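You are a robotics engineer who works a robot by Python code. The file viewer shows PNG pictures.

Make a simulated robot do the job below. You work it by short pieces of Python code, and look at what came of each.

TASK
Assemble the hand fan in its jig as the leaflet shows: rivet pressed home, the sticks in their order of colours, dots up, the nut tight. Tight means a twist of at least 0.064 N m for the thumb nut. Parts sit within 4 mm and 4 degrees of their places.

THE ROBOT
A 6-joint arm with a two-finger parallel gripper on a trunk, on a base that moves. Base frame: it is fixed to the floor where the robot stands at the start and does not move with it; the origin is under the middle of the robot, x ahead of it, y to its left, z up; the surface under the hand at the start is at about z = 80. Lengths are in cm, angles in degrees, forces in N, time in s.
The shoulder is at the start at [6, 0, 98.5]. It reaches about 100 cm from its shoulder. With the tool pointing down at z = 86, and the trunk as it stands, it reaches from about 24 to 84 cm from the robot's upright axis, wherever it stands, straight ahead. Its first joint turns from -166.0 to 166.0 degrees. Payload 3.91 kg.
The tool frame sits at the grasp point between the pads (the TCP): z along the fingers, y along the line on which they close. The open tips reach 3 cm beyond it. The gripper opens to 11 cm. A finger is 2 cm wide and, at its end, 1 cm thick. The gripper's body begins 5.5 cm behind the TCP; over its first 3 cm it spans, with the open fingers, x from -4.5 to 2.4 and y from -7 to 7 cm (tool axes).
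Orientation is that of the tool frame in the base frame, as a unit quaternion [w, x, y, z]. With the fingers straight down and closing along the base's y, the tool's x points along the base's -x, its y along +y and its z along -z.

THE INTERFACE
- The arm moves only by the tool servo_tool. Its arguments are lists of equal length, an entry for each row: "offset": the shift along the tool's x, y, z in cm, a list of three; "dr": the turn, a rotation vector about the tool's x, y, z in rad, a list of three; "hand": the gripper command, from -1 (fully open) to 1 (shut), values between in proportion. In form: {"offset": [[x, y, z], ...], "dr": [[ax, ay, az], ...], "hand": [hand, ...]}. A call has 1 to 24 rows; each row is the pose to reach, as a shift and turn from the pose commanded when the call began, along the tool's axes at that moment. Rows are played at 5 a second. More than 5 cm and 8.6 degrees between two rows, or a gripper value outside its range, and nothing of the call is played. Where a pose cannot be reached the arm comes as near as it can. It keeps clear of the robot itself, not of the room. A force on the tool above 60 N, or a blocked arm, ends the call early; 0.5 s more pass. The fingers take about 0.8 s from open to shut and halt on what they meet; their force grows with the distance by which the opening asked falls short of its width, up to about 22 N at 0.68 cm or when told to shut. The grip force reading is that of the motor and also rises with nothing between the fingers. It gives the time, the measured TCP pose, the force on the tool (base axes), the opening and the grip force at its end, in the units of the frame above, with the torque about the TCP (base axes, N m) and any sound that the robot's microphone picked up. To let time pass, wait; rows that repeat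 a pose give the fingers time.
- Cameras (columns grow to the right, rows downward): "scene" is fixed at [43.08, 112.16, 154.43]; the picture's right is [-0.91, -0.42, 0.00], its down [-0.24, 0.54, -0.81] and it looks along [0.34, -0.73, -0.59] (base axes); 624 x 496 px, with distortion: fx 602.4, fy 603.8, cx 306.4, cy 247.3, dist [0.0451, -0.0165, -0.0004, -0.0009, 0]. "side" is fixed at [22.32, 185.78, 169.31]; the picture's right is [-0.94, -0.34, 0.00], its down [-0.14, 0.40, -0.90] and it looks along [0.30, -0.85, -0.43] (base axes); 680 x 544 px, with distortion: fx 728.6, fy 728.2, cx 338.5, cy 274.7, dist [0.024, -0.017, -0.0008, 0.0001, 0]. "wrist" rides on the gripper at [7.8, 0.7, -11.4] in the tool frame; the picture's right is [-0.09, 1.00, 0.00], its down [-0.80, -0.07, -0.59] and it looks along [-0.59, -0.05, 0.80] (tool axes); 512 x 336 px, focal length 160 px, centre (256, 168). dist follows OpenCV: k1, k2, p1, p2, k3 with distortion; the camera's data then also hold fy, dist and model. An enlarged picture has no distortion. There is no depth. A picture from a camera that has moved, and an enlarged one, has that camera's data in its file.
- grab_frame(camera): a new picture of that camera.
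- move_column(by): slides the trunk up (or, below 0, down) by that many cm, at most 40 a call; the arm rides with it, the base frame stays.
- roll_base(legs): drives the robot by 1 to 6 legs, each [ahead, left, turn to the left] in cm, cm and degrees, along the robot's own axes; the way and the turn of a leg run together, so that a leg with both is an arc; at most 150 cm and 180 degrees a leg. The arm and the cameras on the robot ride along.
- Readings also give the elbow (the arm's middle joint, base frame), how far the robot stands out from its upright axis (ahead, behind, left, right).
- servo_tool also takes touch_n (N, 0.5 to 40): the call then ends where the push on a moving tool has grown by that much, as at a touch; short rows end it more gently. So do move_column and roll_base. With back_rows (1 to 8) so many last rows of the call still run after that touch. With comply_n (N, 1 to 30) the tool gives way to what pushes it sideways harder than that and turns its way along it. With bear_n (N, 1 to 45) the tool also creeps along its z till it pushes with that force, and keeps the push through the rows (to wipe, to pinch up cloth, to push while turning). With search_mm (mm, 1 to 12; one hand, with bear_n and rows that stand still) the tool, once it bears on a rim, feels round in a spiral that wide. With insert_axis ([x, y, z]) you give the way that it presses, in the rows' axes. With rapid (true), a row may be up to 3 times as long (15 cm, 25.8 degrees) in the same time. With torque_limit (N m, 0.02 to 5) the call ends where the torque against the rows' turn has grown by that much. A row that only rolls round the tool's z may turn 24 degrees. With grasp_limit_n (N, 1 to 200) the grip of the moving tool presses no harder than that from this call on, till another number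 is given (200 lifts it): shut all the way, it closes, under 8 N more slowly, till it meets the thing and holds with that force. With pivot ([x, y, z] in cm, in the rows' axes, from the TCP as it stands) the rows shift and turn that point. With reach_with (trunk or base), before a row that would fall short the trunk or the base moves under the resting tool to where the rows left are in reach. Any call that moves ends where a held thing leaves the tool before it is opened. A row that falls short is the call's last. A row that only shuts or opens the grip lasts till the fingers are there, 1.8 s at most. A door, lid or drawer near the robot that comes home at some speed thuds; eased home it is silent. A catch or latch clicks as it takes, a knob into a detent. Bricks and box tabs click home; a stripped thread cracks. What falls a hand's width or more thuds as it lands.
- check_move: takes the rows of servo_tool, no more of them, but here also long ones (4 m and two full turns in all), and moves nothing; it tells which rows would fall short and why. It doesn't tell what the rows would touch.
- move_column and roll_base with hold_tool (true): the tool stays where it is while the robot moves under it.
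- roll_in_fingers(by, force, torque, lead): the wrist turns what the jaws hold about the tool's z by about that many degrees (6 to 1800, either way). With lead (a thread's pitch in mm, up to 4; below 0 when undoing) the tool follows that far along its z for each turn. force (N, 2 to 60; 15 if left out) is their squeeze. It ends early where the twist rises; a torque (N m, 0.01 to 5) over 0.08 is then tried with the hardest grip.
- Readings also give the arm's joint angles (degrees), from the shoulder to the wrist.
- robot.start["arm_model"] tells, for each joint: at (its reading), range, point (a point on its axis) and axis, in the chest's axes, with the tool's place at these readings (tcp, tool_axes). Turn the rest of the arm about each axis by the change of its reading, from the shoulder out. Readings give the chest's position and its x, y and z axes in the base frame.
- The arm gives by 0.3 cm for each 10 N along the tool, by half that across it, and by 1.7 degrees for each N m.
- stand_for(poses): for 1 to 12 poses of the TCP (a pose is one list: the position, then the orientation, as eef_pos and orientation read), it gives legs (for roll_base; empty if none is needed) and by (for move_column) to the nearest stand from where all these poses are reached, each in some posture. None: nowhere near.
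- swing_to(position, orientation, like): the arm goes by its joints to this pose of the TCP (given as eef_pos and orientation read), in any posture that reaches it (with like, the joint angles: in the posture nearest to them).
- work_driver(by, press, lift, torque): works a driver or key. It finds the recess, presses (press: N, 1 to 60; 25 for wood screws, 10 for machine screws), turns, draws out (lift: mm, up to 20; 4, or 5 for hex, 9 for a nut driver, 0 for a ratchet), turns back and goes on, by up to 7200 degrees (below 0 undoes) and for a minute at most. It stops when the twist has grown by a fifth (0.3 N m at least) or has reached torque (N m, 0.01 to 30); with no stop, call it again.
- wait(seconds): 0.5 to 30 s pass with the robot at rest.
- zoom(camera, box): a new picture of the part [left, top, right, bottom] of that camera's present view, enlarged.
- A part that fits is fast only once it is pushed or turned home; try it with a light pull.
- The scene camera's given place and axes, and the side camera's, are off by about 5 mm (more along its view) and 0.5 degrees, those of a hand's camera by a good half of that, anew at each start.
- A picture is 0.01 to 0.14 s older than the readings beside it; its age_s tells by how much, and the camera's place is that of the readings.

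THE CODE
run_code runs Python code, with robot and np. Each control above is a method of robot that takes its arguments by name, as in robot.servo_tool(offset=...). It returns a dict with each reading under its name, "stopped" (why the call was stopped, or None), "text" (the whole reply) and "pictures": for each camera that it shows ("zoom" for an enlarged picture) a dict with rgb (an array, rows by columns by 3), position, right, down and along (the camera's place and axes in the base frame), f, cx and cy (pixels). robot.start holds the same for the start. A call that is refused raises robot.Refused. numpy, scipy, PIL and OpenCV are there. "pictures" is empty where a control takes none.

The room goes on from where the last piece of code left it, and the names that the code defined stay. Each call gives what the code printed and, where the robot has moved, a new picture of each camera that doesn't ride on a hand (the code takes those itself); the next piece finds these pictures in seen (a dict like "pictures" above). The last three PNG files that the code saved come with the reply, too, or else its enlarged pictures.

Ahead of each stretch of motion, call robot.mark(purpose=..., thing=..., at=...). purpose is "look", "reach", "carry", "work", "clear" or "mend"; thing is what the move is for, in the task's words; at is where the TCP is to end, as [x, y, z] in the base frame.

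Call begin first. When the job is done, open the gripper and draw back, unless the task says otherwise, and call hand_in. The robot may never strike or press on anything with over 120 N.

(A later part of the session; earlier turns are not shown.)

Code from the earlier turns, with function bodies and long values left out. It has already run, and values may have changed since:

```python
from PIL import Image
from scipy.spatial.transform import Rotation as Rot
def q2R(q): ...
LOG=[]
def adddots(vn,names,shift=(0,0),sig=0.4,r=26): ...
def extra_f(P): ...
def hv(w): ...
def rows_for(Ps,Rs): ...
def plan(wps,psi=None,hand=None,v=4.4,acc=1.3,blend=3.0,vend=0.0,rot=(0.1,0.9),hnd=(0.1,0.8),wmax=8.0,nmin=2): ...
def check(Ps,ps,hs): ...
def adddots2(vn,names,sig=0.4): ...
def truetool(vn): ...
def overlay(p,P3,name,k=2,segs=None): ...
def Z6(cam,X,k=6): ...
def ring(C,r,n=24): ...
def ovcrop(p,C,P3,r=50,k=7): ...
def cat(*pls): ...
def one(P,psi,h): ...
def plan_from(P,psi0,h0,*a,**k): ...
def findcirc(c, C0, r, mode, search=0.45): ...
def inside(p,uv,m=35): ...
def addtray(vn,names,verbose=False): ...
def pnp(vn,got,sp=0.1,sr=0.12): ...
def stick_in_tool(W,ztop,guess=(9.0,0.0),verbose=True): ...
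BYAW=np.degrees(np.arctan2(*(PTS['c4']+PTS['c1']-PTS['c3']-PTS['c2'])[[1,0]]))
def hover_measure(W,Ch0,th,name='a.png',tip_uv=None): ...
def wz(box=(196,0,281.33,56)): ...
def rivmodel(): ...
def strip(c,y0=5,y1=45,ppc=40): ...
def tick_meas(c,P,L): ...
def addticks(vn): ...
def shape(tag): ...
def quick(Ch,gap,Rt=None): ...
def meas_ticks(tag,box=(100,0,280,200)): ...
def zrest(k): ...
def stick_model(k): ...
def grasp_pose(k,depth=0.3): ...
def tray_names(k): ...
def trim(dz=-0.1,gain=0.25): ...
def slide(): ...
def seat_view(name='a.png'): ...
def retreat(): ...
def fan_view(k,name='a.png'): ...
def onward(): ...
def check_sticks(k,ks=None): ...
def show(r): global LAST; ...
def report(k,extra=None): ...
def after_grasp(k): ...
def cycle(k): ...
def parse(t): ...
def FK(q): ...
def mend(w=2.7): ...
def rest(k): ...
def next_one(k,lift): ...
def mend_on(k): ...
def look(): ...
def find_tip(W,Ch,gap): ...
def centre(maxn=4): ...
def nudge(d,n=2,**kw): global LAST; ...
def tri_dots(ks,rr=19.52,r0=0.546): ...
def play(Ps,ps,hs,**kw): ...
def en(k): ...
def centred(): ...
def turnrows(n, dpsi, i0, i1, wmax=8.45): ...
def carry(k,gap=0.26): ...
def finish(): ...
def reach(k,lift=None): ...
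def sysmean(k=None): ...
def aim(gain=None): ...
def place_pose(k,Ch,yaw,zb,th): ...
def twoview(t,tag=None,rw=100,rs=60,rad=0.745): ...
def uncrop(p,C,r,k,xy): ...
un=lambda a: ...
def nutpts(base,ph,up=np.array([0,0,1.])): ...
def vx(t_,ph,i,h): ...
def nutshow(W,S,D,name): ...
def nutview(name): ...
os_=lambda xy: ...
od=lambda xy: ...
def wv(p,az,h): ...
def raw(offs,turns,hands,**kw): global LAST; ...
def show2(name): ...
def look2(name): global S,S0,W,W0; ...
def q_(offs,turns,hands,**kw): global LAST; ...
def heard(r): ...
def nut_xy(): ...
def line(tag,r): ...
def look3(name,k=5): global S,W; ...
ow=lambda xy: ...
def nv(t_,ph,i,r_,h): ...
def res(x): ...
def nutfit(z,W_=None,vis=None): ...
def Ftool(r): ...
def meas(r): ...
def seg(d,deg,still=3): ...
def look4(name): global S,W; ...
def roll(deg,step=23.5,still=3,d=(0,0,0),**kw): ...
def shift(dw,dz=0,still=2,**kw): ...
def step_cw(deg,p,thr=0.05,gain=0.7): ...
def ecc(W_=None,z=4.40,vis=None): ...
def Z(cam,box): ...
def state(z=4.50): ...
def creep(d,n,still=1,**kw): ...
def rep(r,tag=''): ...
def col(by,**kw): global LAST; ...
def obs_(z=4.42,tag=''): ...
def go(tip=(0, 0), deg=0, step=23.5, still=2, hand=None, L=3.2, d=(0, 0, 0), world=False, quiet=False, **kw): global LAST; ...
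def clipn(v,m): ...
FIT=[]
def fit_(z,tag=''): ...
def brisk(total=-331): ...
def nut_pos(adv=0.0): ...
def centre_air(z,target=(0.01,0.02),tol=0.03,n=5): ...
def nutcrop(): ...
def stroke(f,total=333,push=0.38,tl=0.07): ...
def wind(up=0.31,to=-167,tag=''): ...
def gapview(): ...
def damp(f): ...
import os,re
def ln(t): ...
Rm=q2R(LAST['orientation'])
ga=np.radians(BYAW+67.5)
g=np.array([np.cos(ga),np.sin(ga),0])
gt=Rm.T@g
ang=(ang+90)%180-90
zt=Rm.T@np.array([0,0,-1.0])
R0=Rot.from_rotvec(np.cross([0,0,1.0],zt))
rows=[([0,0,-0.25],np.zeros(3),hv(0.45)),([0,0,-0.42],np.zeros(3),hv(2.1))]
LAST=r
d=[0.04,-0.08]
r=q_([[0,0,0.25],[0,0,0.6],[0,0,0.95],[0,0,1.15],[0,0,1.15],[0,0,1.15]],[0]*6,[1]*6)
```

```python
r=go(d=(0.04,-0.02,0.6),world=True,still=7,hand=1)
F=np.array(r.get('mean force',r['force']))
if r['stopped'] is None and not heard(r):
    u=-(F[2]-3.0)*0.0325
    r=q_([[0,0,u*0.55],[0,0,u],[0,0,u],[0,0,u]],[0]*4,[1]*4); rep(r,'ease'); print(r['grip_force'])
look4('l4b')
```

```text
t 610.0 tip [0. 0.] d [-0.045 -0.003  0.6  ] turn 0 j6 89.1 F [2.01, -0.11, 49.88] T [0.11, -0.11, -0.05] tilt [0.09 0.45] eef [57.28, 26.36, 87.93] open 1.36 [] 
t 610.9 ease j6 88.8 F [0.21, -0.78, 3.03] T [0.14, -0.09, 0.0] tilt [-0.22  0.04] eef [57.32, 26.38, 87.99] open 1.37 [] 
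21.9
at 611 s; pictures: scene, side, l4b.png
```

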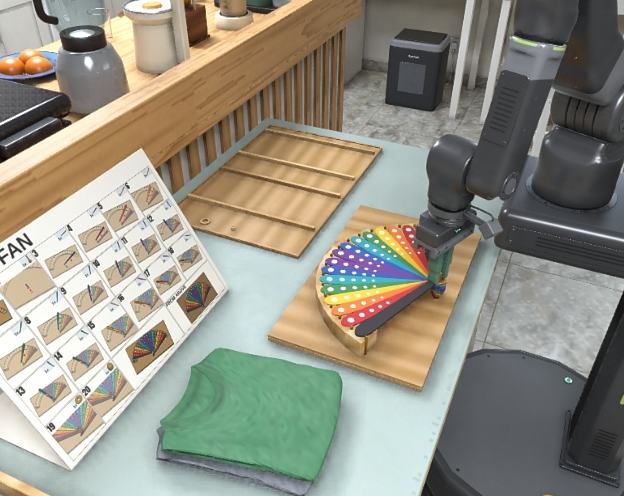

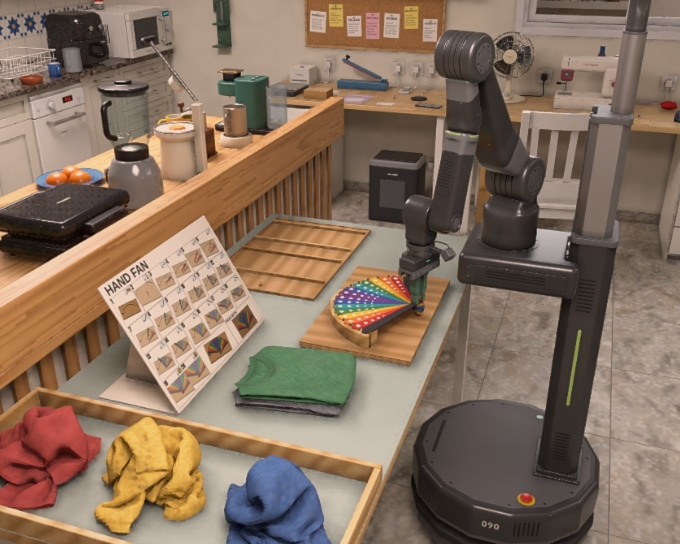

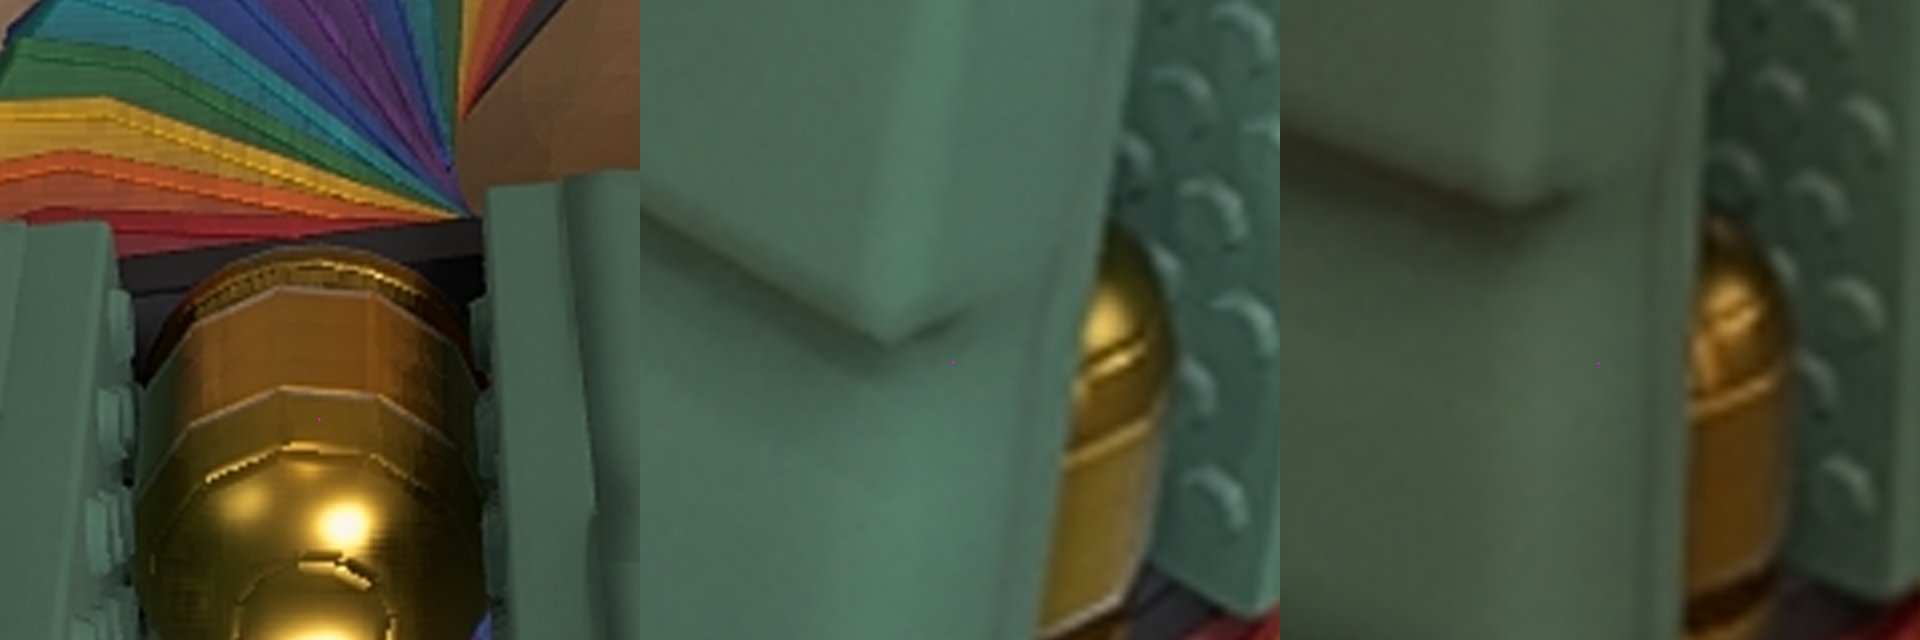

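```python
Rm=q2R(LAST['orientation']); gt=Rm.T@g; sg=np.sign(gt[1]); print('guard in tool',gt.round(2))
# lean: top of the hand towards the guard's far end; axis in world = z x g
ax=Rm.T@np.cross([0,0,1.0],g); ax=np.array([np.sign(ax[0]),0,0]); print(ax)
PIV=[0,float(1.65*sg),3.2]; AX=ax
def lean(degs,dz=0,hand=1,d=(0,0),**kw):
    global LAST
    n=len(degs); r=robot.servo_tool(offset=[[float(d[0]),float(d[1]),float(dz)]]*n,dr=[list(map(float,AX*np.radians(a))) for a in degs],hand=[float(hand)]*n,pivot=PIV,**kw); LAST=r; LOG.append(r['text']); rep(r,'lean %g'%degs[-1]); return r
r=lean([1.2,2.4,3.5,3.5,3.5]); print(r['grip_force'])
look4('l4b')
```

```text
guard in tool [ 0.  1. -0.]
[1. 0. 0.]
t 612.6 lean 3.5 j6 90.1 F [0.73, 0.54, 0.94] T [0.31, -0.14, -0.03] tilt [-1.14 -2.81] eef [57.33, 26.48, 88.04] open 1.39 [] 
22.0
at 613 s; pictures: scene, side, l4b.png
```

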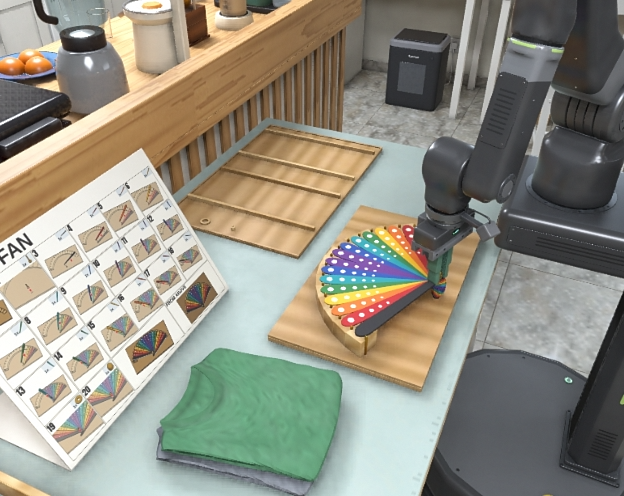

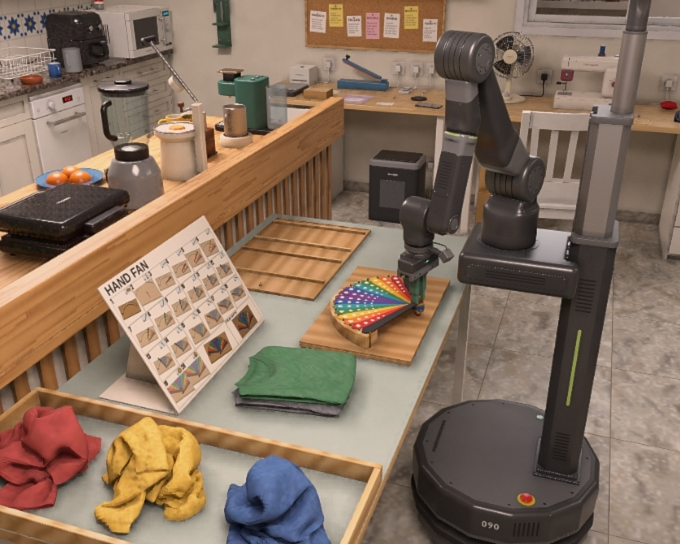

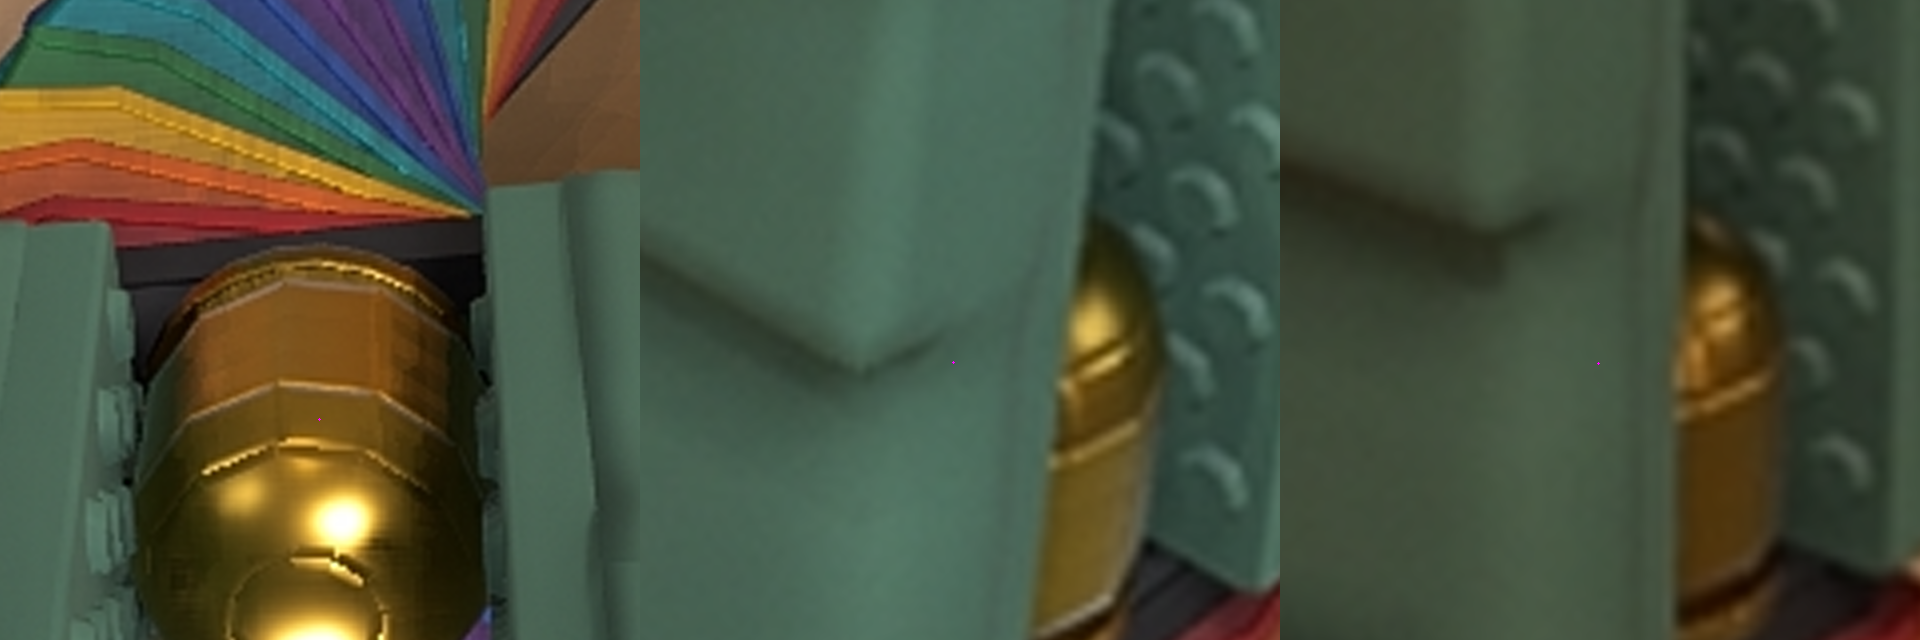

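```python
r=lean([1.0,2.0,3.0,3.0,3.0,3.0],dz=0.08); print(r['grip_force'])
look4('l4b')
```

```text
t 613.9 lean 3 j6 90.1 F [1.86, -1.32, 3.96] T [0.39, -0.19, -0.01] tilt [-2.26 -5.5 ] eef [57.36, 26.73, 88.04] open 1.42 [] 
22.1
at 614 s; pictures: scene, side, l4b.png
```

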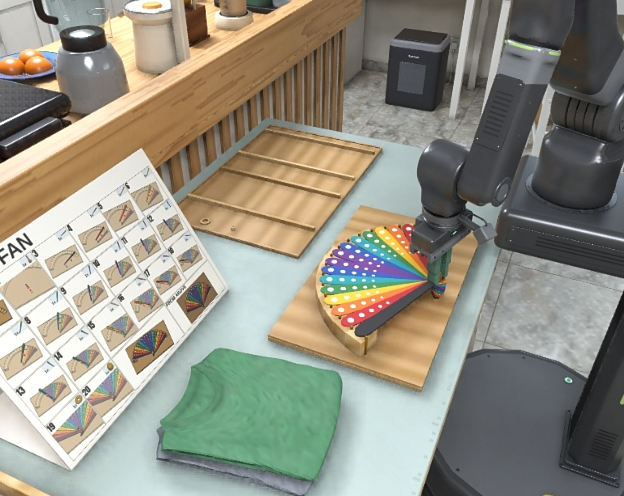

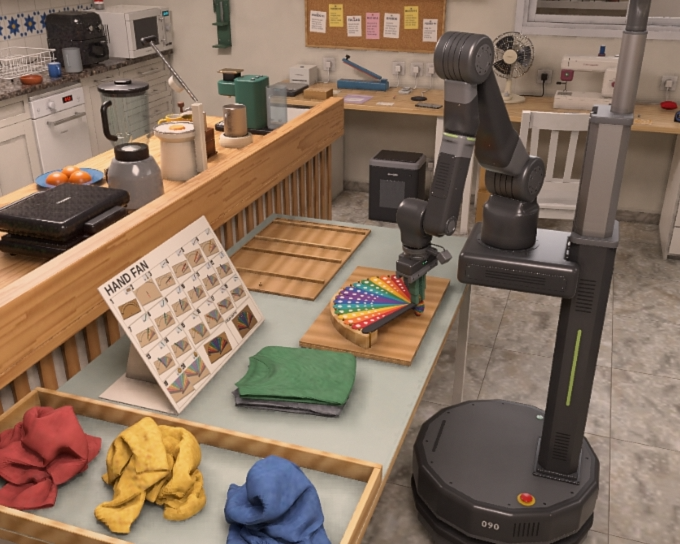

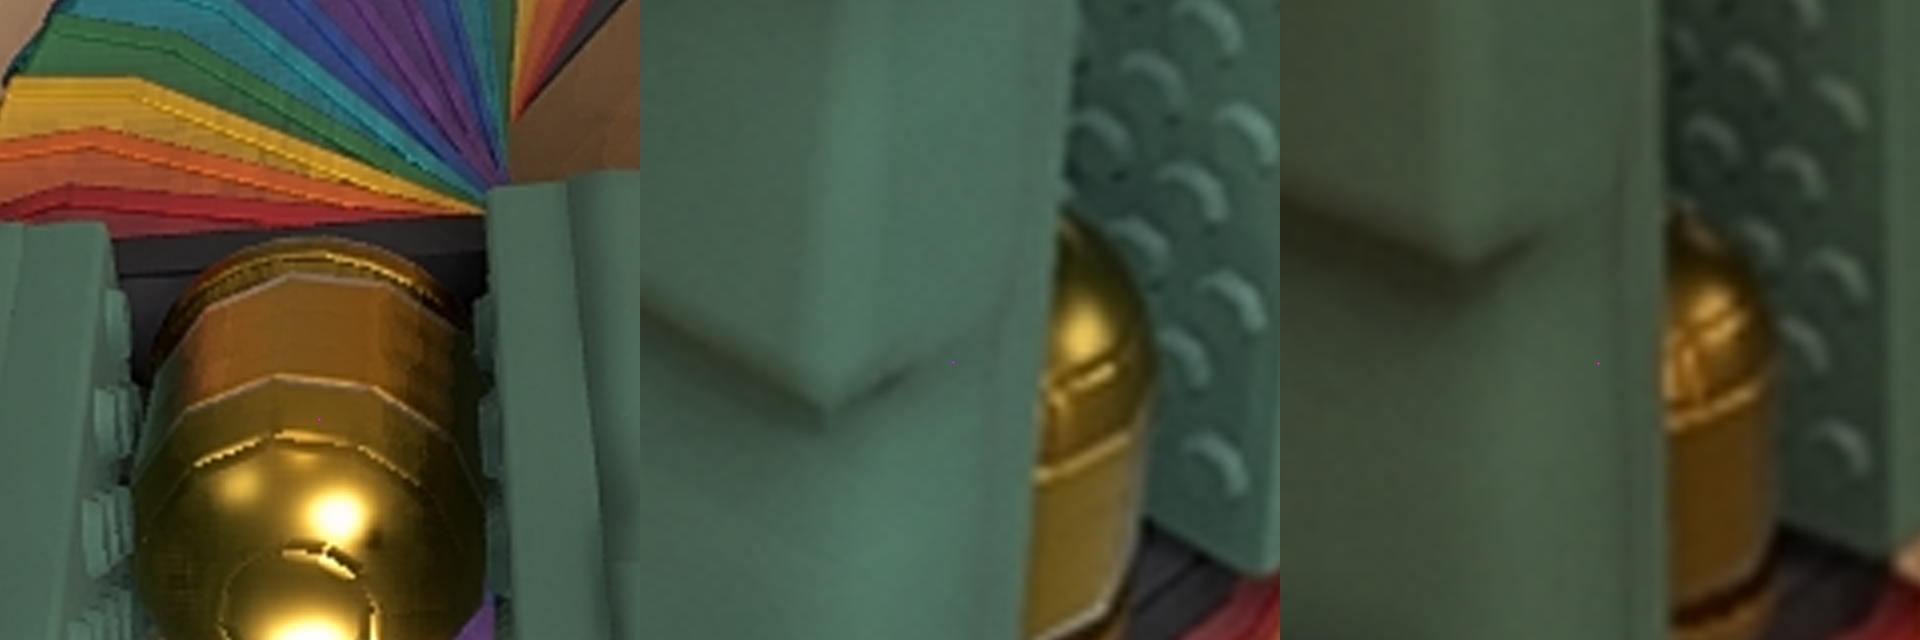

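```python
Rm=q2R(LAST['orientation']); v=Rm.T@np.array([0.05,-0.02,-1.15])
fr=[0.33,0.66,1,1,1,1]
r=robot.servo_tool(offset=[list(map(float,v*k)) for k in fr],dr=[list(map(float,AX*np.radians(1.6*k))) for k in fr],hand=[1.0]*6,pivot=PIV); LAST=r; LOG.append(r['text']); rep(r,'press')
look4('l4b')
```

```text
t 615.2 press j6 89.5 F [-2.47, -1.04, 38.3] T [0.67, -0.21, -0.03] tilt [-2.66 -6.35] eef [57.48, 26.86, 88.11] open 1.42 []
at 615 s; pictures: scene, side, l4b.png
```

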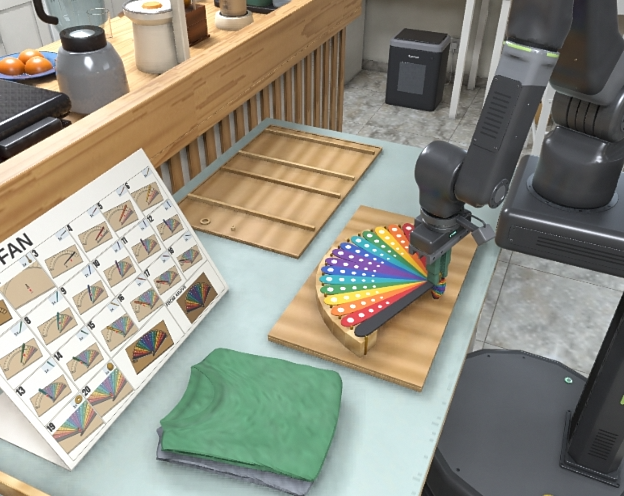

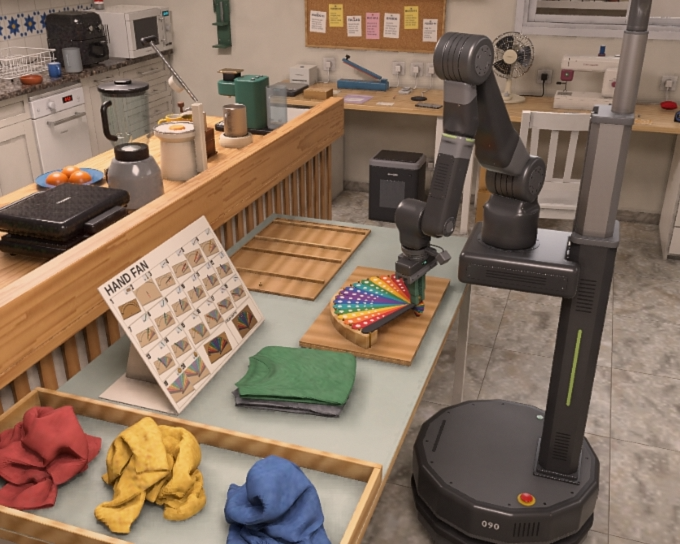

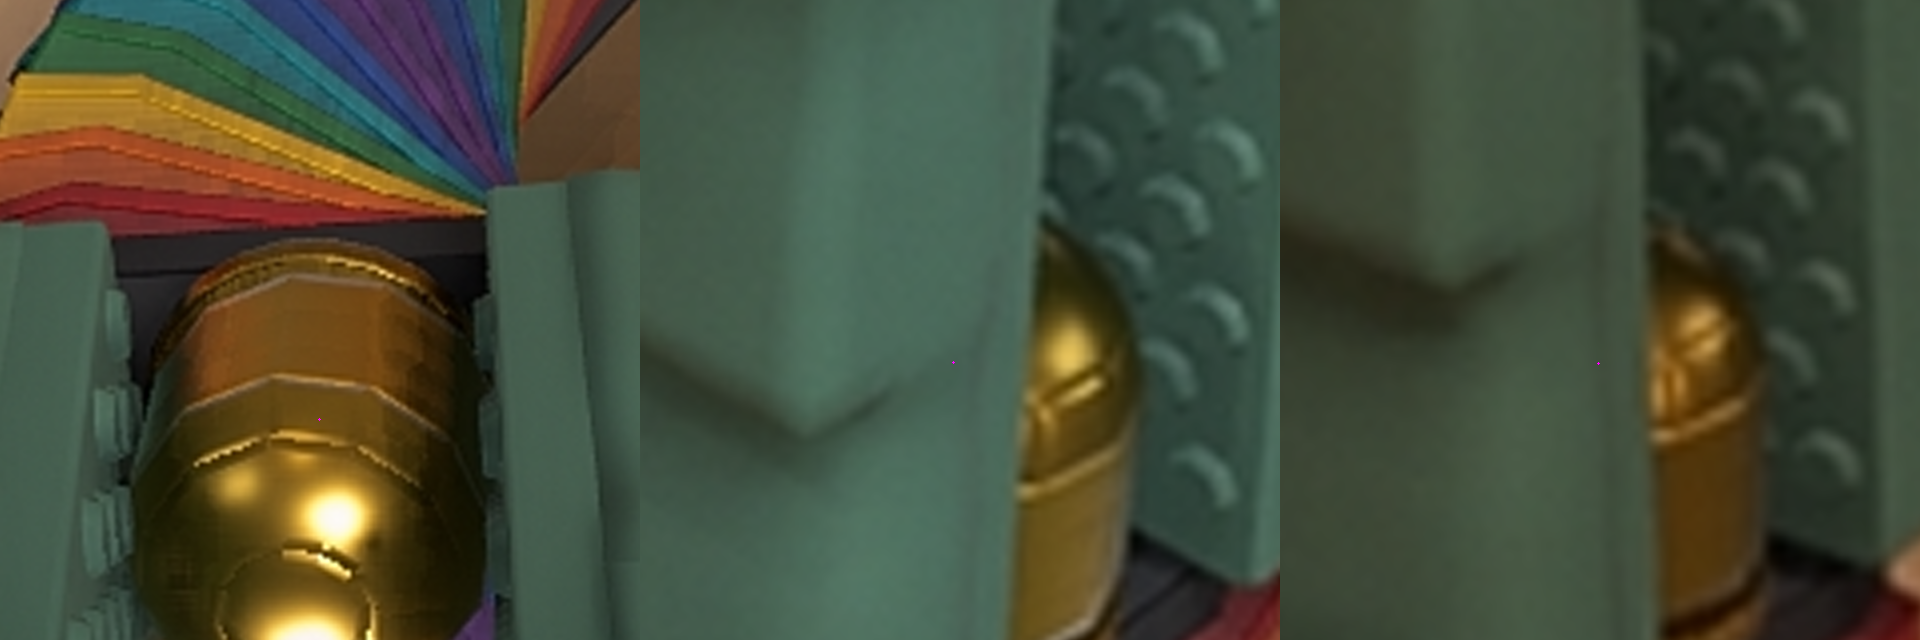

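```python
robot.mark(purpose='mend',thing='rivet',at=[57.32,26.38,88.05])
fr=[0.5,1,1]
r=robot.servo_tool(offset=[list(map(float,-v*k)) for k in fr],dr=[list(map(float,-AX*np.radians(1.6*k))) for k in fr],hand=[1.0]*3,pivot=PIV); LAST=r; LOG.append(r['text']); rep(r,'ease')
r=lean([-2.2,-4.4,-6.5,-6.5,-6.5],dz=-0.12)
look4('l4b')
for t in LOG:
    m=re.search(r'time_s: ([\d.]+)',t)
    if m and (13<float(m.group(1))<19 or 33<float(m.group(1))<38.5 or 49<float(m.group(1))<53.5 or 60<float(m.group(1))<65 or 101<float(m.group(1))<106): print(ln(t))
```

```text
t 616.0 ease j6 89.8 F [1.0, -1.3, 5.8] T [0.35, -0.14, -0.01] tilt [-2.44 -5.82] eef [57.46, 26.82, 88.16] open 1.42 [] 
t 617.1 lean -6.5 j6 89.0 F [0.03, -0.1, 3.2] T [-0.05, 0.03, 0.01] tilt [-0.4  -0.27] eef [57.25, 26.26, 88.06] open 1.37 [] 
15.5 j6 65.8 eef [57.25, 26.23, 87.68] F [0.2, -0.1, 0.0] mF  T [0.01, -0.03, 0.03] op 0.34 gf 22.2  
17.5 j6 65.5 eef [57.36, 26.37, 86.33] F [-3.2, 0.2, -2.8] mF  T [-0.1, 0.03, 0.0] op 0.34 gf 21.6 SNAP stopped in row 7: the force on the tool 
18.5 j6 65.8 eef [57.35, 26.38, 86.33] F [-2.4, -0.9, 13.7] mF [-1.45, -0.29, 13.95] T [-0.18, 0.03, 0.02] op 0.33 gf 21.8  
33.6 j6 123.1 eef [60.65, 18.05, 86.31] F [-0.8, 0.0, 0.2] mF  T [0.0, 0.02, 0.0] op 1.83 gf 22.0  
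36.1 j6 138.0 eef [55.86, 25.77, 89.48] F [-0.4, 0.7, -0.6] mF  T [0.02, 0.03, 0.01] op 1.83 gf 21.9  
37.4 j6 139.3 eef [56.03, 25.72, 89.09] F [-0.3, 0.1, 10.8] mF  T [0.05, -0.17, 0.0] op 1.83 gf 22.0 SNAP 
51.5 j6 137.4 eef [55.99, 25.79, 89.49] F [0.8, 0.6, -0.1] mF  T [0.01, -0.03, -0.02] op 1.83 gf 22.3  
52.6 j6 138.7 eef [55.86, 25.69, 89.16] F [0.1, -2.2, 11.2] mF  T [0.05, -0.14, -0.03] op 1.83 gf 21.8 SNAP 
62.1 j6 136.3 eef [55.98, 25.75, 88.81] F [-0.7, 0.2, 0.8] mF  T [0.02, 0.0, 0.0] op 0.0 gf 16.0  
64.0 j6 135.6 eef [56.86, 26.26, 89.07] F [1.3, -2.0, 11.4] mF  T [-0.05, -0.09, 0.01] op 0.0 gf 15.6 SNAP 
101.4 j6 92.1 eef [64.3, 20.46, 85.56] F [-0.4, -0.8, -0.3] mF [0.05, 0.03, -0.1] T [-0.01, -0.04, 0.01] op 2.73 gf 0.2  
102.5 j6 92.1 eef [64.22, 20.39, 88.92] F [0.4, -1.1, -0.1] mF  T [-0.03, 0.0, 0.02] op 2.73 gf 0.0  
105.2 j6 107.6 eef [58.57, 27.85, 89.13] F [-0.3, -1.4, 10.7] mF  T [-0.15, 0.15, -0.03] op 2.74 gf 0.3 SNAP
at 617 s; pictures: scene, side, l4b.png
```

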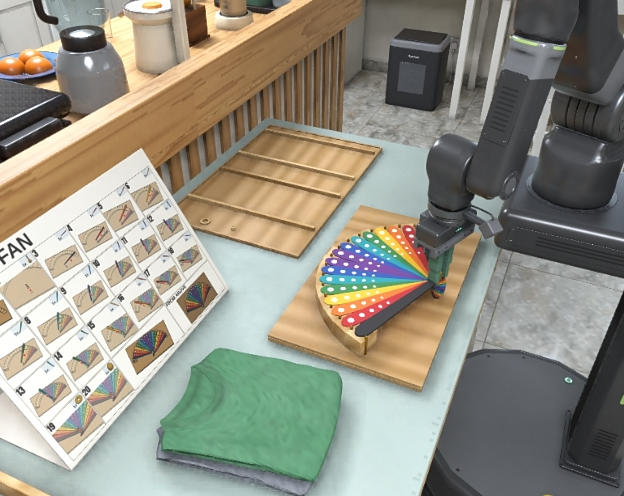

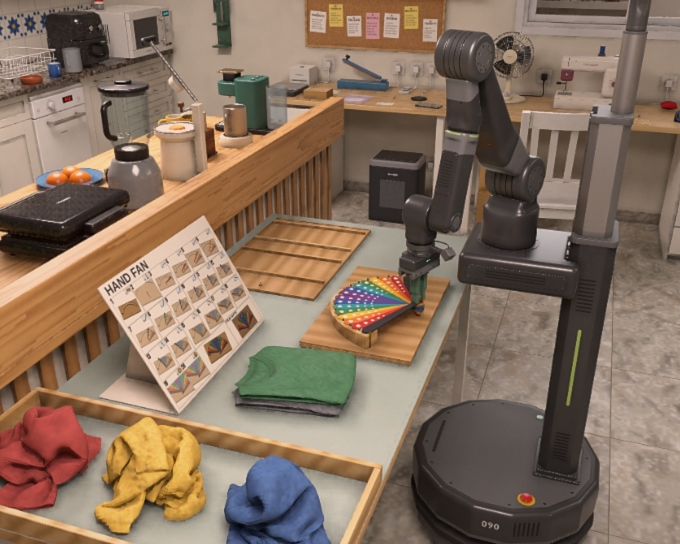

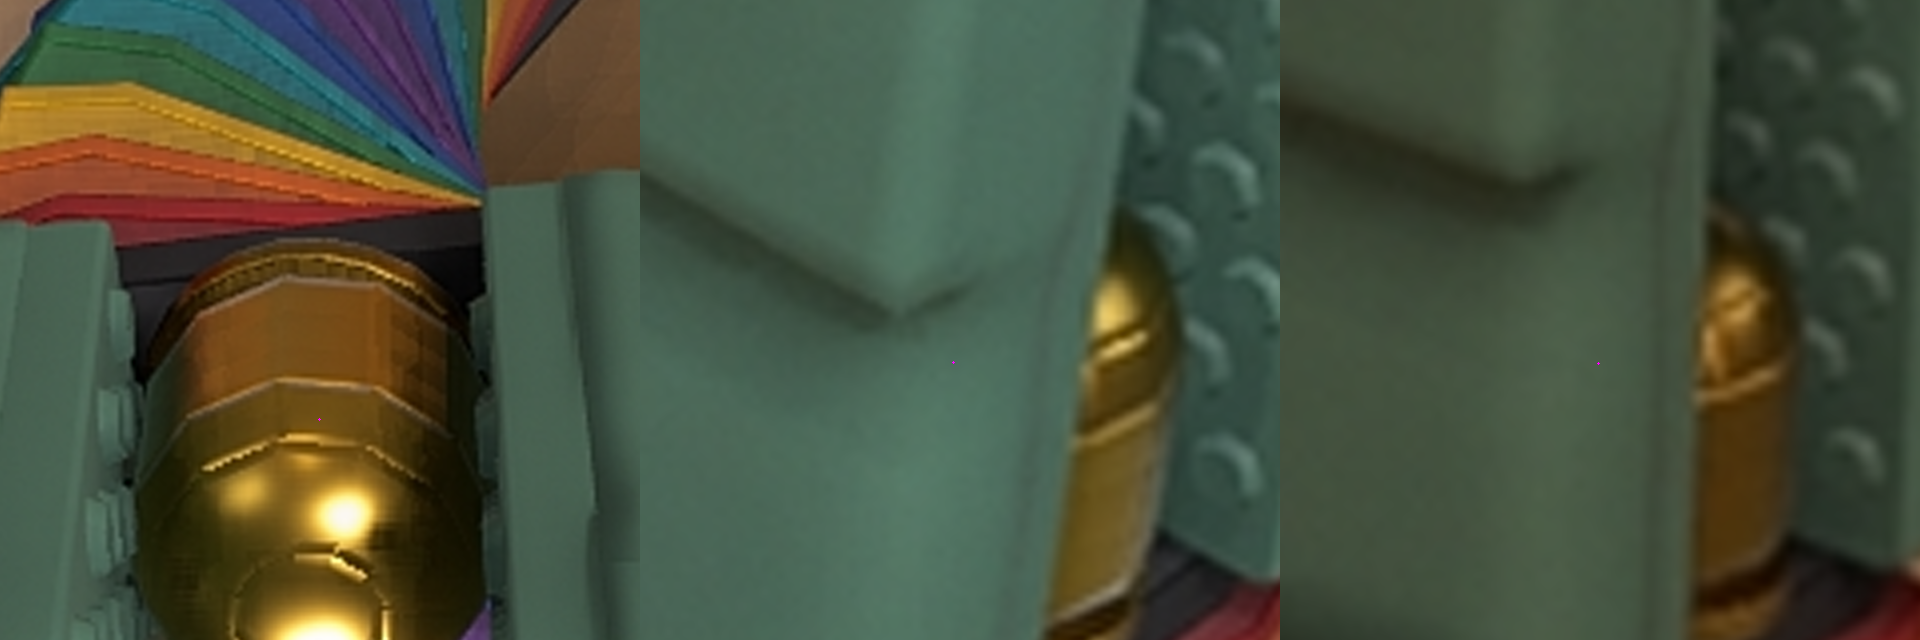

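```python
import ast
def P_(t):
    g_=lambda k:(re.search(r'(?:^|\n)'+k+r': (.*)',t) or [0,''])[1]
    try: return dict(t=float(g_('time_s')),p=np.array(ast.literal_eval(g_('eef_pos'))),F=np.array(ast.literal_eval(g_('mean force') or g_('force'))),mean=bool(g_('mean force')),T=np.array(ast.literal_eval(g_('ft_torque'))),h=g_('heard'),op=float(g_('opening')),gf=float(g_('grip_force')),j6=ast.literal_eval(g_('joint angles'))[6],st=('stopped' in t))
    except Exception as e: return None
RD=[x for x in map(P_,LOG) if x]
lat=False; H=np.array([57.22,26.21,81.2])
for x in RD:
    if 'snap' in x['h']: lat=True
    if 'pop' in x['h']: lat=False
    if lat and x['t']<520:
        M=x['T']+np.cross((x['p']-H)/100,x['F'])
        if np.hypot(*x['F'][:2])>1.7 or abs(x['F'][2])>3: print(x['t'],x['p'],'F',x['F'],'T',x['T'],'M head',M.round(2),x['mean'],x['h'],x['op'])
print()
for t in LOG:
    m=re.search(r'time_s: ([\d.]+)',t)
    if m and (371<float(m.group(1))<426 or 441<float(m.group(1))<482): print(ln(t)[:150])
```

```text
0.43, 27.29] T [0.05, -0.08, 0.01] op 0.02 gf 16.9  
387.3 j6 -108.1 eef [57.29, 26.46, 90.13] F [0.6, 1.1, 27.3] mF [-0.31, 0.19, 27.31] T [0.05, 0.0, -0.03] op 0.02 gf 17.5  
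388.4 j6 -155.4 eef [57.32, 26.48, 90.12] F [0.5, -0.6, 26.8] mF [-0.93, 0.09, 27.82] T [-0.02, -0.02, 0.0] op 0.02 gf 17.2  
390.3 j6 -54.2 eef [57.29, 26.37, 90.48] F [0.3, -0.1, 0.2] mF  T [-0.02, 0.04, -0.01] op 2.46 gf 0.0  
391.9 j6 -169.4 eef [57.28, 26.37, 90.44] F [-0.3, 0.8, -0.2] mF  T [0.0, -0.01, 0.0] op 2.46 gf 0.1  
394.0 j6 -169.6 eef [57.22, 26.44, 90.13] F [-1.1, 0.8, 33.8] mF [-1.01, 0.39, 32.84] T [0.06, 0.06, -0.03] op 0.0 gf 15.9  
394.8 j6 -169.7 eef [57.23, 26.44, 90.13] F [-0.6, 1.0, 36.2] mF [-0.85, 0.75, 32.53] T [0.05, 0.1, -0.01] op 0.0 gf 15.8  
395.5 j6 -170.1 eef [57.25, 26.32, 90.16] F [-1.7, 0.5, 35.1] mF [-1.01, 0.74, 34.75] T [0.09, 0.1, -0.02] op 0.0 gf 15.6  
396.2 j6 -170.1 eef [57.25, 26.32, 90.16] F [-1.5, 1.4, 34.1] mF [-1.16, 0.09, 34.52] T [0.06, 0.09, 0.02] op 0.0 gf 15.5  
396.9 j6 -170.1 eef [57.25, 26.32, 90.16] F [-1.9, 0.7, 34.0] mF [-1.38, 0.73, 34.29] T [0.07, 0.13, 0.03] op 0.0 gf 15.2  
398.3 j6 -123.6 eef [57.36, 26.3, 90.1] F [0.0, 1.0, 31.5] mF [-0.66, 0.79, 31.23] T [0.11, 0.01, -0.02] op 0.0 gf 15.4  
399.4 j6 -78.2 eef [57.33, 26.29, 90.05] F [0.0, 0.0, 31.2] mF [-0.31, 0.96, 30.5] T [0.07, -0.05, -0.02] op 0.0 gf 15.6  
400.5 j6 -31.6 eef [57.28, 26.17, 90.11] F [0.6, 0.2, 31.0] mF [0.94, 0.12, 30.59] T [0.01, -0.14, 0.02] op 0.0 gf 15.9  
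401.6 j6 16.7 eef [57.18, 26.36, 90.19] F [1.6, 1.1, 30.7] mF [0.84, -0.43, 30.66] T [-0.07, -0.09, -0.03] op 0.0 gf 15.6  
402.7 j6 60.5 eef [57.22, 26.2, 90.08] F [-0.1, -0.6, 26.8] mF [0.38, -0.28, 27.97] T [-0.09, -0.01, 0.0] op 0.0 gf 15.9  
403.8 j6 107.1 eef [56.99, 26.28, 90.12] F [-0.9, -0.3, 27.7] mF [0.12, -0.92, 28.12] T [-0.08, 0.06, 0.03] op 0.0 gf 16.0  
405.1 j6 152.8 eef [57.23, 26.23, 90.18] F [0.0, -0.7, 28.0] mF [-1.24, 0.05, 29.61] T [0.02, 0.12, -0.01] op 0.0 gf 15.6  
406.1 j6 153.4 eef [57.32, 26.24, 90.31] F [0.6, -0.2, -0.2] mF [0.03, -0.14, 0.11] T [0.02, 0.03, 0.0] op 0.0 gf 15.4  
406.7 j6 153.6 eef [57.2, 26.36, 90.19] F [1.4, -0.4, 2.5] mF  T [0.02, -0.03, -0.03] op 0.0 gf 15.8  
407.7 j6 153.6 eef [57.2, 26.37, 90.18] F [-0.2, 0.3, 3.8] mF [0.08, 0.32, 3.39] T [0.01, -0.01, -0.01] op 0.0 gf 15.7  
408.3 j6 153.6 eef [57.17, 26.32, 90.24] F [-0.2, -0.1, -0.4] mF  T [-0.01, -0.01, -0.02] op 0.0 gf 15.6  
409.4 j6 153.5 eef [57.23, 26.28, 90.43] F [-0.2, 0.6, 0.0] mF [-0.05, 0.28, -0.16] T [0.0, -0.03, 0.03] op 0.0 gf 15.4  
411.7 j6 153.5 eef [57.23, 26.27, 90.42] F [0.3, -0.3, -0.3] mF [0.09, 0.28, -0.28] T [0.01, -0.01, 0.0] op 0.0 gf 15.8  
412.2 j6 153.5 eef [57.27, 26.2, 90.29] F [0.2, -0.1, 0.3] mF  T [-0.02, 0.02, 0.02] op 0.0 gf 15.8  
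412.8 j6 153.4 eef [57.17, 26.04, 90.19] F [0.8, -0.1, 5.0] mF  T [0.0, -0.01, -0.01] op 0.0 gf 15.3  
413.7 j6 107.5 eef [57.25, 26.25, 90.05] F [-1.2, -0.2, 4.5] mF [-0.38, -0.17, 4.4] T [-0.01, 0.0, 0.03] op 0.0 gf 15.4  
414.2 j6 107.7 eef [57.19, 26.33, 90.08] F [0.3, 1.2, 3.9] mF  T [0.02, -0.01, 0.01] op 0.0 gf 15.7  
414.8 j6 108.0 eef [57.13, 26.28, 90.03] F [0.2, 1.0, 23.0] mF  T [0.03, -0.05, 0.01] op 0.0 gf 16.0  
415.2 j6 108.1 eef [57.15, 26.27, 90.02] F [0.4, 0.2, 31.6] mF  T [0.05, -0.1, -0.01] op 0.0 gf 15.8  
416.1 j6 93.9 eef [57.18, 26.25, 90.01] F [0.6, 1.0, 35.3] mF [0.46, 1.12, 35.1] T [0.1, -0.07, 0.03] op 0.0 gf 15.6  
417.0 j6 79.0 eef [57.21, 26.28, 90.1] F [0.5, 0.9, 35.2] mF [0.04, 1.06, 34.65] T [0.12, -0.01, -0.02] op 0.0 gf 15.1  
417.9 j6 55.1 eef [57.19, 26.26, 90.1] F [-1.5, 0.4, 34.6] mF  T [0.09, 0.02, -0.02] op 0.0 gf 15.5  
418.9 j6 31.6 eef [57.17, 26.28, 90.1] F [-1.3, 0.9, 34.4] mF  T [0.07, 0.04, 0.01] op 0.0 gf 15.8  
419.6 j6 8.5 eef [57.17, 26.25, 90.11] F [-1.2, 1.1, 29.7] mF  T [0.09, 0.08, -0.02] op 0.0 gf 15.7  
420.4 j6 -15.3 eef [57.23, 26.16, 90.16] F [-1.1, 0.7, 29.9] mF  T [0.01, 0.11, -0.01] op 0.0 gf 15.5  
421.3 j6 -38.4 eef [57.25, 26.12, 90.16] F [-1.8, -0.1, 31.0] mF  T [0.03, 0.1, 0.0] op 0.0 gf 15.3  
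422.5 j6 -62.3 eef [57.27, 26.19, 90.1] F [0.3, -0.1, 33.8] mF  T [-0.02, 0.13, -0.02] op 0.0 gf 15.5  
423.3 j6 -86.1 eef [57.25, 26.24, 90.11] F [-0.9, 0.0, 30.4] mF  T [-0.07, 0.08, 0.01] op 0.0 gf 16.0  
424.0 j6 -108.3 eef [57.28, 26.22, 90.11] F [0.3, 0.0, 34.7] mF  T [-0.09, 0.04, 0.01] op 0.0 gf 15.8  
424.9 j6 -132.0 eef [57.35, 26.17, 90.07] F [0.5, -1.8, 35.3] mF  T [-0.07, -0.03, -0.01] op 0.0 gf 15.1  
425.9 j6 -155.8 eef [57.37, 26.36, 90.13] F [-0.8, -0.9, 34.3] mF  T [-0.11, -0.01, 0.02] op 0.0 gf 15.8  
441.7 j6 -169.7 eef [57.22, 26.22, 88.78] F [-0.4, -0.4, 0.4] mF  T [0.0, 0.01, 0.0] op 2.32 gf 0.0  
442.3 j6 -166.6 eef [57.18, 26.18, 88.75] F [0.5, -0.4, -0.3] mF  T [0.02, 0.04, 0.02] op 2.32 gf 0.1  
442.9 j6 -163.5 eef [57.21, 26.4, 88.83] F [0.2, 0.2, 0.0] mF  T [0.0, 0.0, -0.02] op 2.32 gf 0.1  
444.0 j6 -108.8 eef [57.24, 26.37, 88.71] F [0.0, 0.2, -0.2] mF  T [0.0, 0.02, -0.01] op 2.32 gf 0.2  
445.0 j6 -53.2 eef [57.22, 26.33, 88.76] F [0.3, 0.6, -0.7] mF  T [0.02, 0.02, 0.04] op 2.32 gf 0.1  
446.1 j6 1.2 eef [57.14, 26.26, 88.84] F [-0.4, 0.6, -0.6] mF  T [0.01, 0.0, -0.02] op 2.32 gf 0.0  
447.1 j6 55.8 eef [57.25, 26.32, 88.72] F [0.1, -0.3, -0.3] mF  T [0.02, 0.0, -0.03] op 2.32 gf 0.1  
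448.4 j6 111.2 eef [57.29, 26.28, 88.68] F [0.3, -0.2, -1.5] mF  T [0.02, -0.03, 0.0] op 2.32 gf 0.1  
449.4 j6 165.7 eef [57.29, 26.34, 88.67] F [0.0, 0.0, 0.5] mF  T [-0.02, 0.01, 0.02] op 2.32 gf 0.1  
450.2 j6 165.6 eef [57.33, 26.45, 90.38] F [1.3, 0.2, 0.5] mF  T [-0.02, 0.0, -0.02] op 2.32 gf 0.1  
451.4 j6 165.7 eef [57.27, 26.32, 90.48] F [-0.5, 0.2, 0.4] mF [0.02, -0.16, 0.12] T [-0.01, -0.01, -0.02] op 0.01 gf 17.4  
452.2 j6 165.4 eef [57.18, 26.33, 90.21] F [-0.7, 0.5, 25.8] mF  T [-0.01, 0.07, 0.03] op 0.01 gf 17.0  
456.1 j6 -165.6 eef [57.27, 26.28, 90.17] F [-0.7, -1.6, 26.9] mF [-0.48, -0.71, 27.98] T [-0.06, -0.06, -0.02] op 0.01 gf 17.2  
456.8 j6 -165.0 eef [57.11, 26.34, 90.2] F [1.0, -0.9, 28.1] mF [0.3, -1.45, 28.29] T [-0.08, -0.12, 0.02] op 0.01 gf 16.8  
457.7 j6 -165.9 eef [57.03, 26.34, 90.56] F [-0.1, 0.0, 1.0] mF  T [0.02, 0.0, 0.0] op 0.01 gf 17.0  
461.1 j6 166.7 eef [57.04, 26.37, 90.38] F [-0.1, 0.2, 0.1] mF  T [0.0, -0.04, -0.02] op 0.01 gf 17.8  
461.5 j6 166.6 eef [57.03, 26.38, 90.37] F [-0.4, -0.1, 0.1] mF  T [-0.01, -0.01, 0.0] op 0.01 gf 17.2  
462.1 j6 166.3 eef [57.4, 26.46, 90.39] F [-0.7, 0.3, 0.4] mF  T [-0.01, 0.02, 0.02] op 0.01 gf 17.9  
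462.8 j6 166.3 eef [57.29, 26.45, 90.47] F [0.1, 0.6, 0.2] mF  T [0.0, -0.03, -0.02] op 0.01 gf 17.2  
463.6 j6 166.9 eef [57.33, 26.55, 90.16] F [1.3, 0.1, 29.1] mF  T [-0.05, -0.05, 0.03] op 0.01 gf 17.6  
467.6 j6 -165.8 eef [57.24, 26.57, 90.14] F [-0.9, -0.4, 32.8] mF [-0.26, -0.42, 30.92] T [0.02, 0.08, 0.0] op 0.01 gf 17.0  
468.9 j6 -166.1 eef [57.18, 25.99, 89.97] F [0.3, 0.8, 27.8] mF [0.14, -0.58, 27.82] T [0.1, -0.01, -0.01] op 0.01 gf 17.3  
469.6 j6 -165.8 eef [57.36, 25.99, 90.31] F [-0.4, 0.6, -0.3] mF  T [0.01, 0.01, 0.0] op 0.01 gf 17.2  
473.4 j6 165.4 eef [57.34, 26.51, 90.45] F [-0.3, 0.4, 0.3] mF  T [-0.02, -0.02, -0.01] op 2.06 gf 0.0  
474.0 j6 165.1 eef [57.39, 26.3, 90.42] F [-0.2, 1.1, 0.5] mF [-0.08, -0.07, -0.08] T [0.05, 0.03, 0.03] op 2.06 gf 0.2  
474.8 j6 165.2 eef [57.29, 26.16, 89.7] F [0.2, -0.4, 0.0] mF  T [0.0, -0.01, -0.01] op 2.06 gf 0.0  
475.7 j6 165.5 eef [57.49, 26.37, 89.65] F [1.0, -0.2, 0.5] mF [0.4, -0.18, 0.32] T [-0.02, -0.04, 0.03] op 1.36 gf 21.8  
476.3 j6 165.8 eef [57.46, 26.38, 89.6] F [0.5, -0.6, 16.9] mF  T [-0.05, -0.11, 0.02] op 1.36 gf 22.4  
476.8 j6 166.2 eef [57.4, 26.34, 89.58] F [2.3, -0.7, 24.5] mF  T [0.01, -0.2, 0.01] op 1.36 gf 22.0  
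477.7 j6 165.1 eef [57.27, 26.31, 89.55] F [1.6, 0.7, 25.2] mF [2.58, -0.45, 25.46] T [-0.01, -0.2, -0.03] op 1.36 gf 22.3  
481.6 j6 -164.1 eef [57.28, 26.28, 89.09] F [-0.4, -0.7, 12.3] mF [-0.09, -0.72, 12.84] T [-0.01, 0.02, -0.01] op 1.37 gf 22.1
at 617 s; pictures: none, as the robot has not moved
```

```python
lat=False
for x in RD:
    if 'snap' in x['h']: lat=True
    if 'pop' in x['h']: lat=False
    if lat and x['t']<520:
        M=x['T']+np.cross((x['p']-H)/100,x['F'])
        if np.hypot(*x['F'][:2])>1.7 or abs(x['F'][2])>3: print(x['t'],x['p'],'F',x['F'],'T',x['T'],'M',M.round(2),x['mean'],x['h'],x['op'])
print()
for t in LOG:
    m=re.search(r'time_s: ([\d.]+)',t)
    if m and (512<float(m.group(1))<571): print(ln(t)[:135])
```

```text
17.5 [57.36 26.37 86.33] F [-3.2  0.2 -2.8] T [-0.1   0.03  0.  ] M [-0.11 -0.13  0.01] False snap 0.34
18.5 [57.35 26.38 86.33] F [-1.45 -0.29 13.95] T [-0.18  0.03  0.02] M [-0.14 -0.06  0.02] True  0.33
37.4 [56.03 25.72 89.09] F [-0.3  0.1 10.8] T [ 0.05 -0.17  0.  ] M [-0.01 -0.07 -0.  ] False snap 1.83
52.6 [55.86 25.69 89.16] F [ 0.1 -2.2 11.2] T [ 0.05 -0.14 -0.03] M [0.17 0.02 0.  ] False snap 1.83
64.0 [56.86 26.26 89.07] F [ 1.3 -2.  11.4] T [-0.05 -0.09  0.01] M [0.11 0.05 0.02] False snap 0.0
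105.2 [58.57 27.85 89.13] F [-0.3 -1.4 10.7] T [-0.15  0.15 -0.03] M [ 0.14 -0.02 -0.04] False snap 2.74
130.0 [57.82 28.1  89.11] F [-1.3  0.1 11.9] T [-0.19  0.05  0.  ] M [ 0.03 -0.12  0.03] False snap 2.72
171.8 [57.01 28.15 89.15] F [-2.  -0.1 11.4] T [-0.24  0.05 -0.07] M [-0.01 -0.09 -0.03] False snap 2.72
193.1 [56.72 28.21 89.16] F [ 1.8 -1.9 11.3] T [-0.3  -0.11  0.  ] M [ 0.08  0.09 -0.03] False snap 2.78
295.7 [58.91 26.78 89.14] F [ 1.8  0.8 11.6] T [-0.07  0.16 -0.01] M [-0.07  0.11 -0.01] False snap 2.33
322.9 [57.38 26.3  90.13] F [-0.1 -0.5 29. ] T [ 0.02  0.01 -0.05] M [ 0.09 -0.05 -0.05] False snap 0.0
330.0 [57.32 26.35 90.18] F [ 2.  -1.  29.7] T [ 0.05 -0.02 -0.04] M [ 0.18  0.13 -0.04] False snap 0.0
330.6 [57.34 26.36 90.19] F [-0.4 -1.1  9.6] T [ 0.    0.03 -0.02] M [ 0.11 -0.02 -0.02] False  0.0
352.1 [57.19 26.25 90.18] F [-2.1 -2.  31.4] T [-0.03  0.08 -0.01] M [ 0.16 -0.1  -0.01] False snap 0.0
436.4 [57.12 26.33 90.18] F [ 0.13 -0.26 28.2 ] T [-0.03 -0.02  0.  ] M [0.03 0.02 0.  ] True snap 0.0
497.7 [57.2  26.26 88.98] F [ 1.28  0.45 13.24] T [-0.03 -0.06 -0.02] M [-0.06  0.04 -0.02] True snap 1.4

512.6 j6 165.8 eef [57.24, 26.37, 89.06] F [-0.9, -0.5, 6.9] mF [-0.4, 0.15, 7.22] T [-0.02, 0.06, 0.0] op 1.44 gf 21.6  
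516.6 j6 -167.1 eef [57.1, 26.28, 89.07] F [0.2, 0.0, 0.1] mF  T [0.01, -0.05, 0.0] op 2.22 gf 0.0  
521.8 j6 165.4 eef [57.3, 26.37, 89.04] F [-0.7, 0.5, 8.1] mF [-0.7, -0.38, 7.52] T [0.0, 0.07, 0.01] op 1.34 gf 22.2  
525.8 j6 -166.4 eef [57.43, 26.2, 89.2] F [0.0, -0.4, 0.2] mF  T [-0.01, -0.06, -0.01] op 2.15 gf 0.2  
531.2 j6 166.1 eef [57.32, 26.61, 88.9] F [-0.3, 0.2, 4.9] mF [-0.43, -0.8, 4.23] T [-0.06, 0.08, 0.0] op 1.36 gf 21.9  
535.2 j6 -168.1 eef [57.49, 26.49, 89.06] F [0.0, -0.6, -1.1] mF  T [0.01, -0.02, -0.02] op 2.17 gf 0.0  
540.7 j6 166.6 eef [57.15, 26.31, 88.89] F [1.3, 0.2, 6.7] mF [0.84, -0.14, 7.54] T [-0.02, -0.03, -0.03] op 1.42 gf 21.8  
544.7 j6 -168.8 eef [57.18, 26.27, 88.91] F [0.9, 0.0, -0.2] mF  T [-0.02, -0.01, 0.01] op 2.21 gf 0.0  
551.9 j6 166.7 eef [57.19, 26.32, 88.88] F [0.0, 0.1, 7.6] mF [-0.45, -0.09, 7.77] T [-0.04, 0.01, -0.03] op 1.36 gf 21.9  
556.2 j6 -169.3 eef [57.33, 26.33, 89.06] F [-0.6, 0.4, -0.6] mF  T [0.03, 0.03, 0.01] op 2.16 gf 0.1  
557.9 j6 -167.5 eef [57.3, 26.37, 89.03] F [0.3, 0.6, 1.8] mF  T [0.0, 0.01, -0.01] op 1.43 gf 21.6  stopped in row 5: the torque grew 
558.5 j6 -167.4 eef [57.38, 26.41, 88.84] F [-0.5, 0.9, 11.6] mF [-0.61, 0.18, 10.75] T [0.0, 0.01, -0.01] op 1.43 gf 21.7  
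559.5 j6 -151.6 eef [57.27, 26.22, 88.6] F [0.8, 0.4, 6.8] mF  T [-0.02, 0.04, 0.02] op 1.36 gf 22.0  
560.4 j6 -137.2 eef [57.27, 26.19, 88.58] F [0.0, -0.5, 6.8] mF  T [0.0, -0.03, 0.0] op 1.35 gf 22.6  
561.3 j6 -121.0 eef [57.26, 26.19, 88.57] F [-0.4, 0.6, 7.3] mF  T [-0.01, 0.01, 0.01] op 1.35 gf 21.8  
562.2 j6 -106.3 eef [57.29, 26.22, 88.56] F [-0.9, 1.1, 8.7] mF  T [0.01, 0.01, 0.02] op 1.35 gf 22.2  
566.7 j6 165.5 eef [57.3, 26.24, 88.56] F [-0.8, 0.4, 5.1] mF  T [0.0, 0.06, -0.05] op 1.35 gf 22.0  
570.2 j6 10.1 eef [57.25, 26.38, 89.95] F [-1.0, 0.6, -0.1] mF  T [-0.01, 0.02, 0.01] op 2.14 gf 0.1
at 617 s; pictures: none, as the robot has not moved
```

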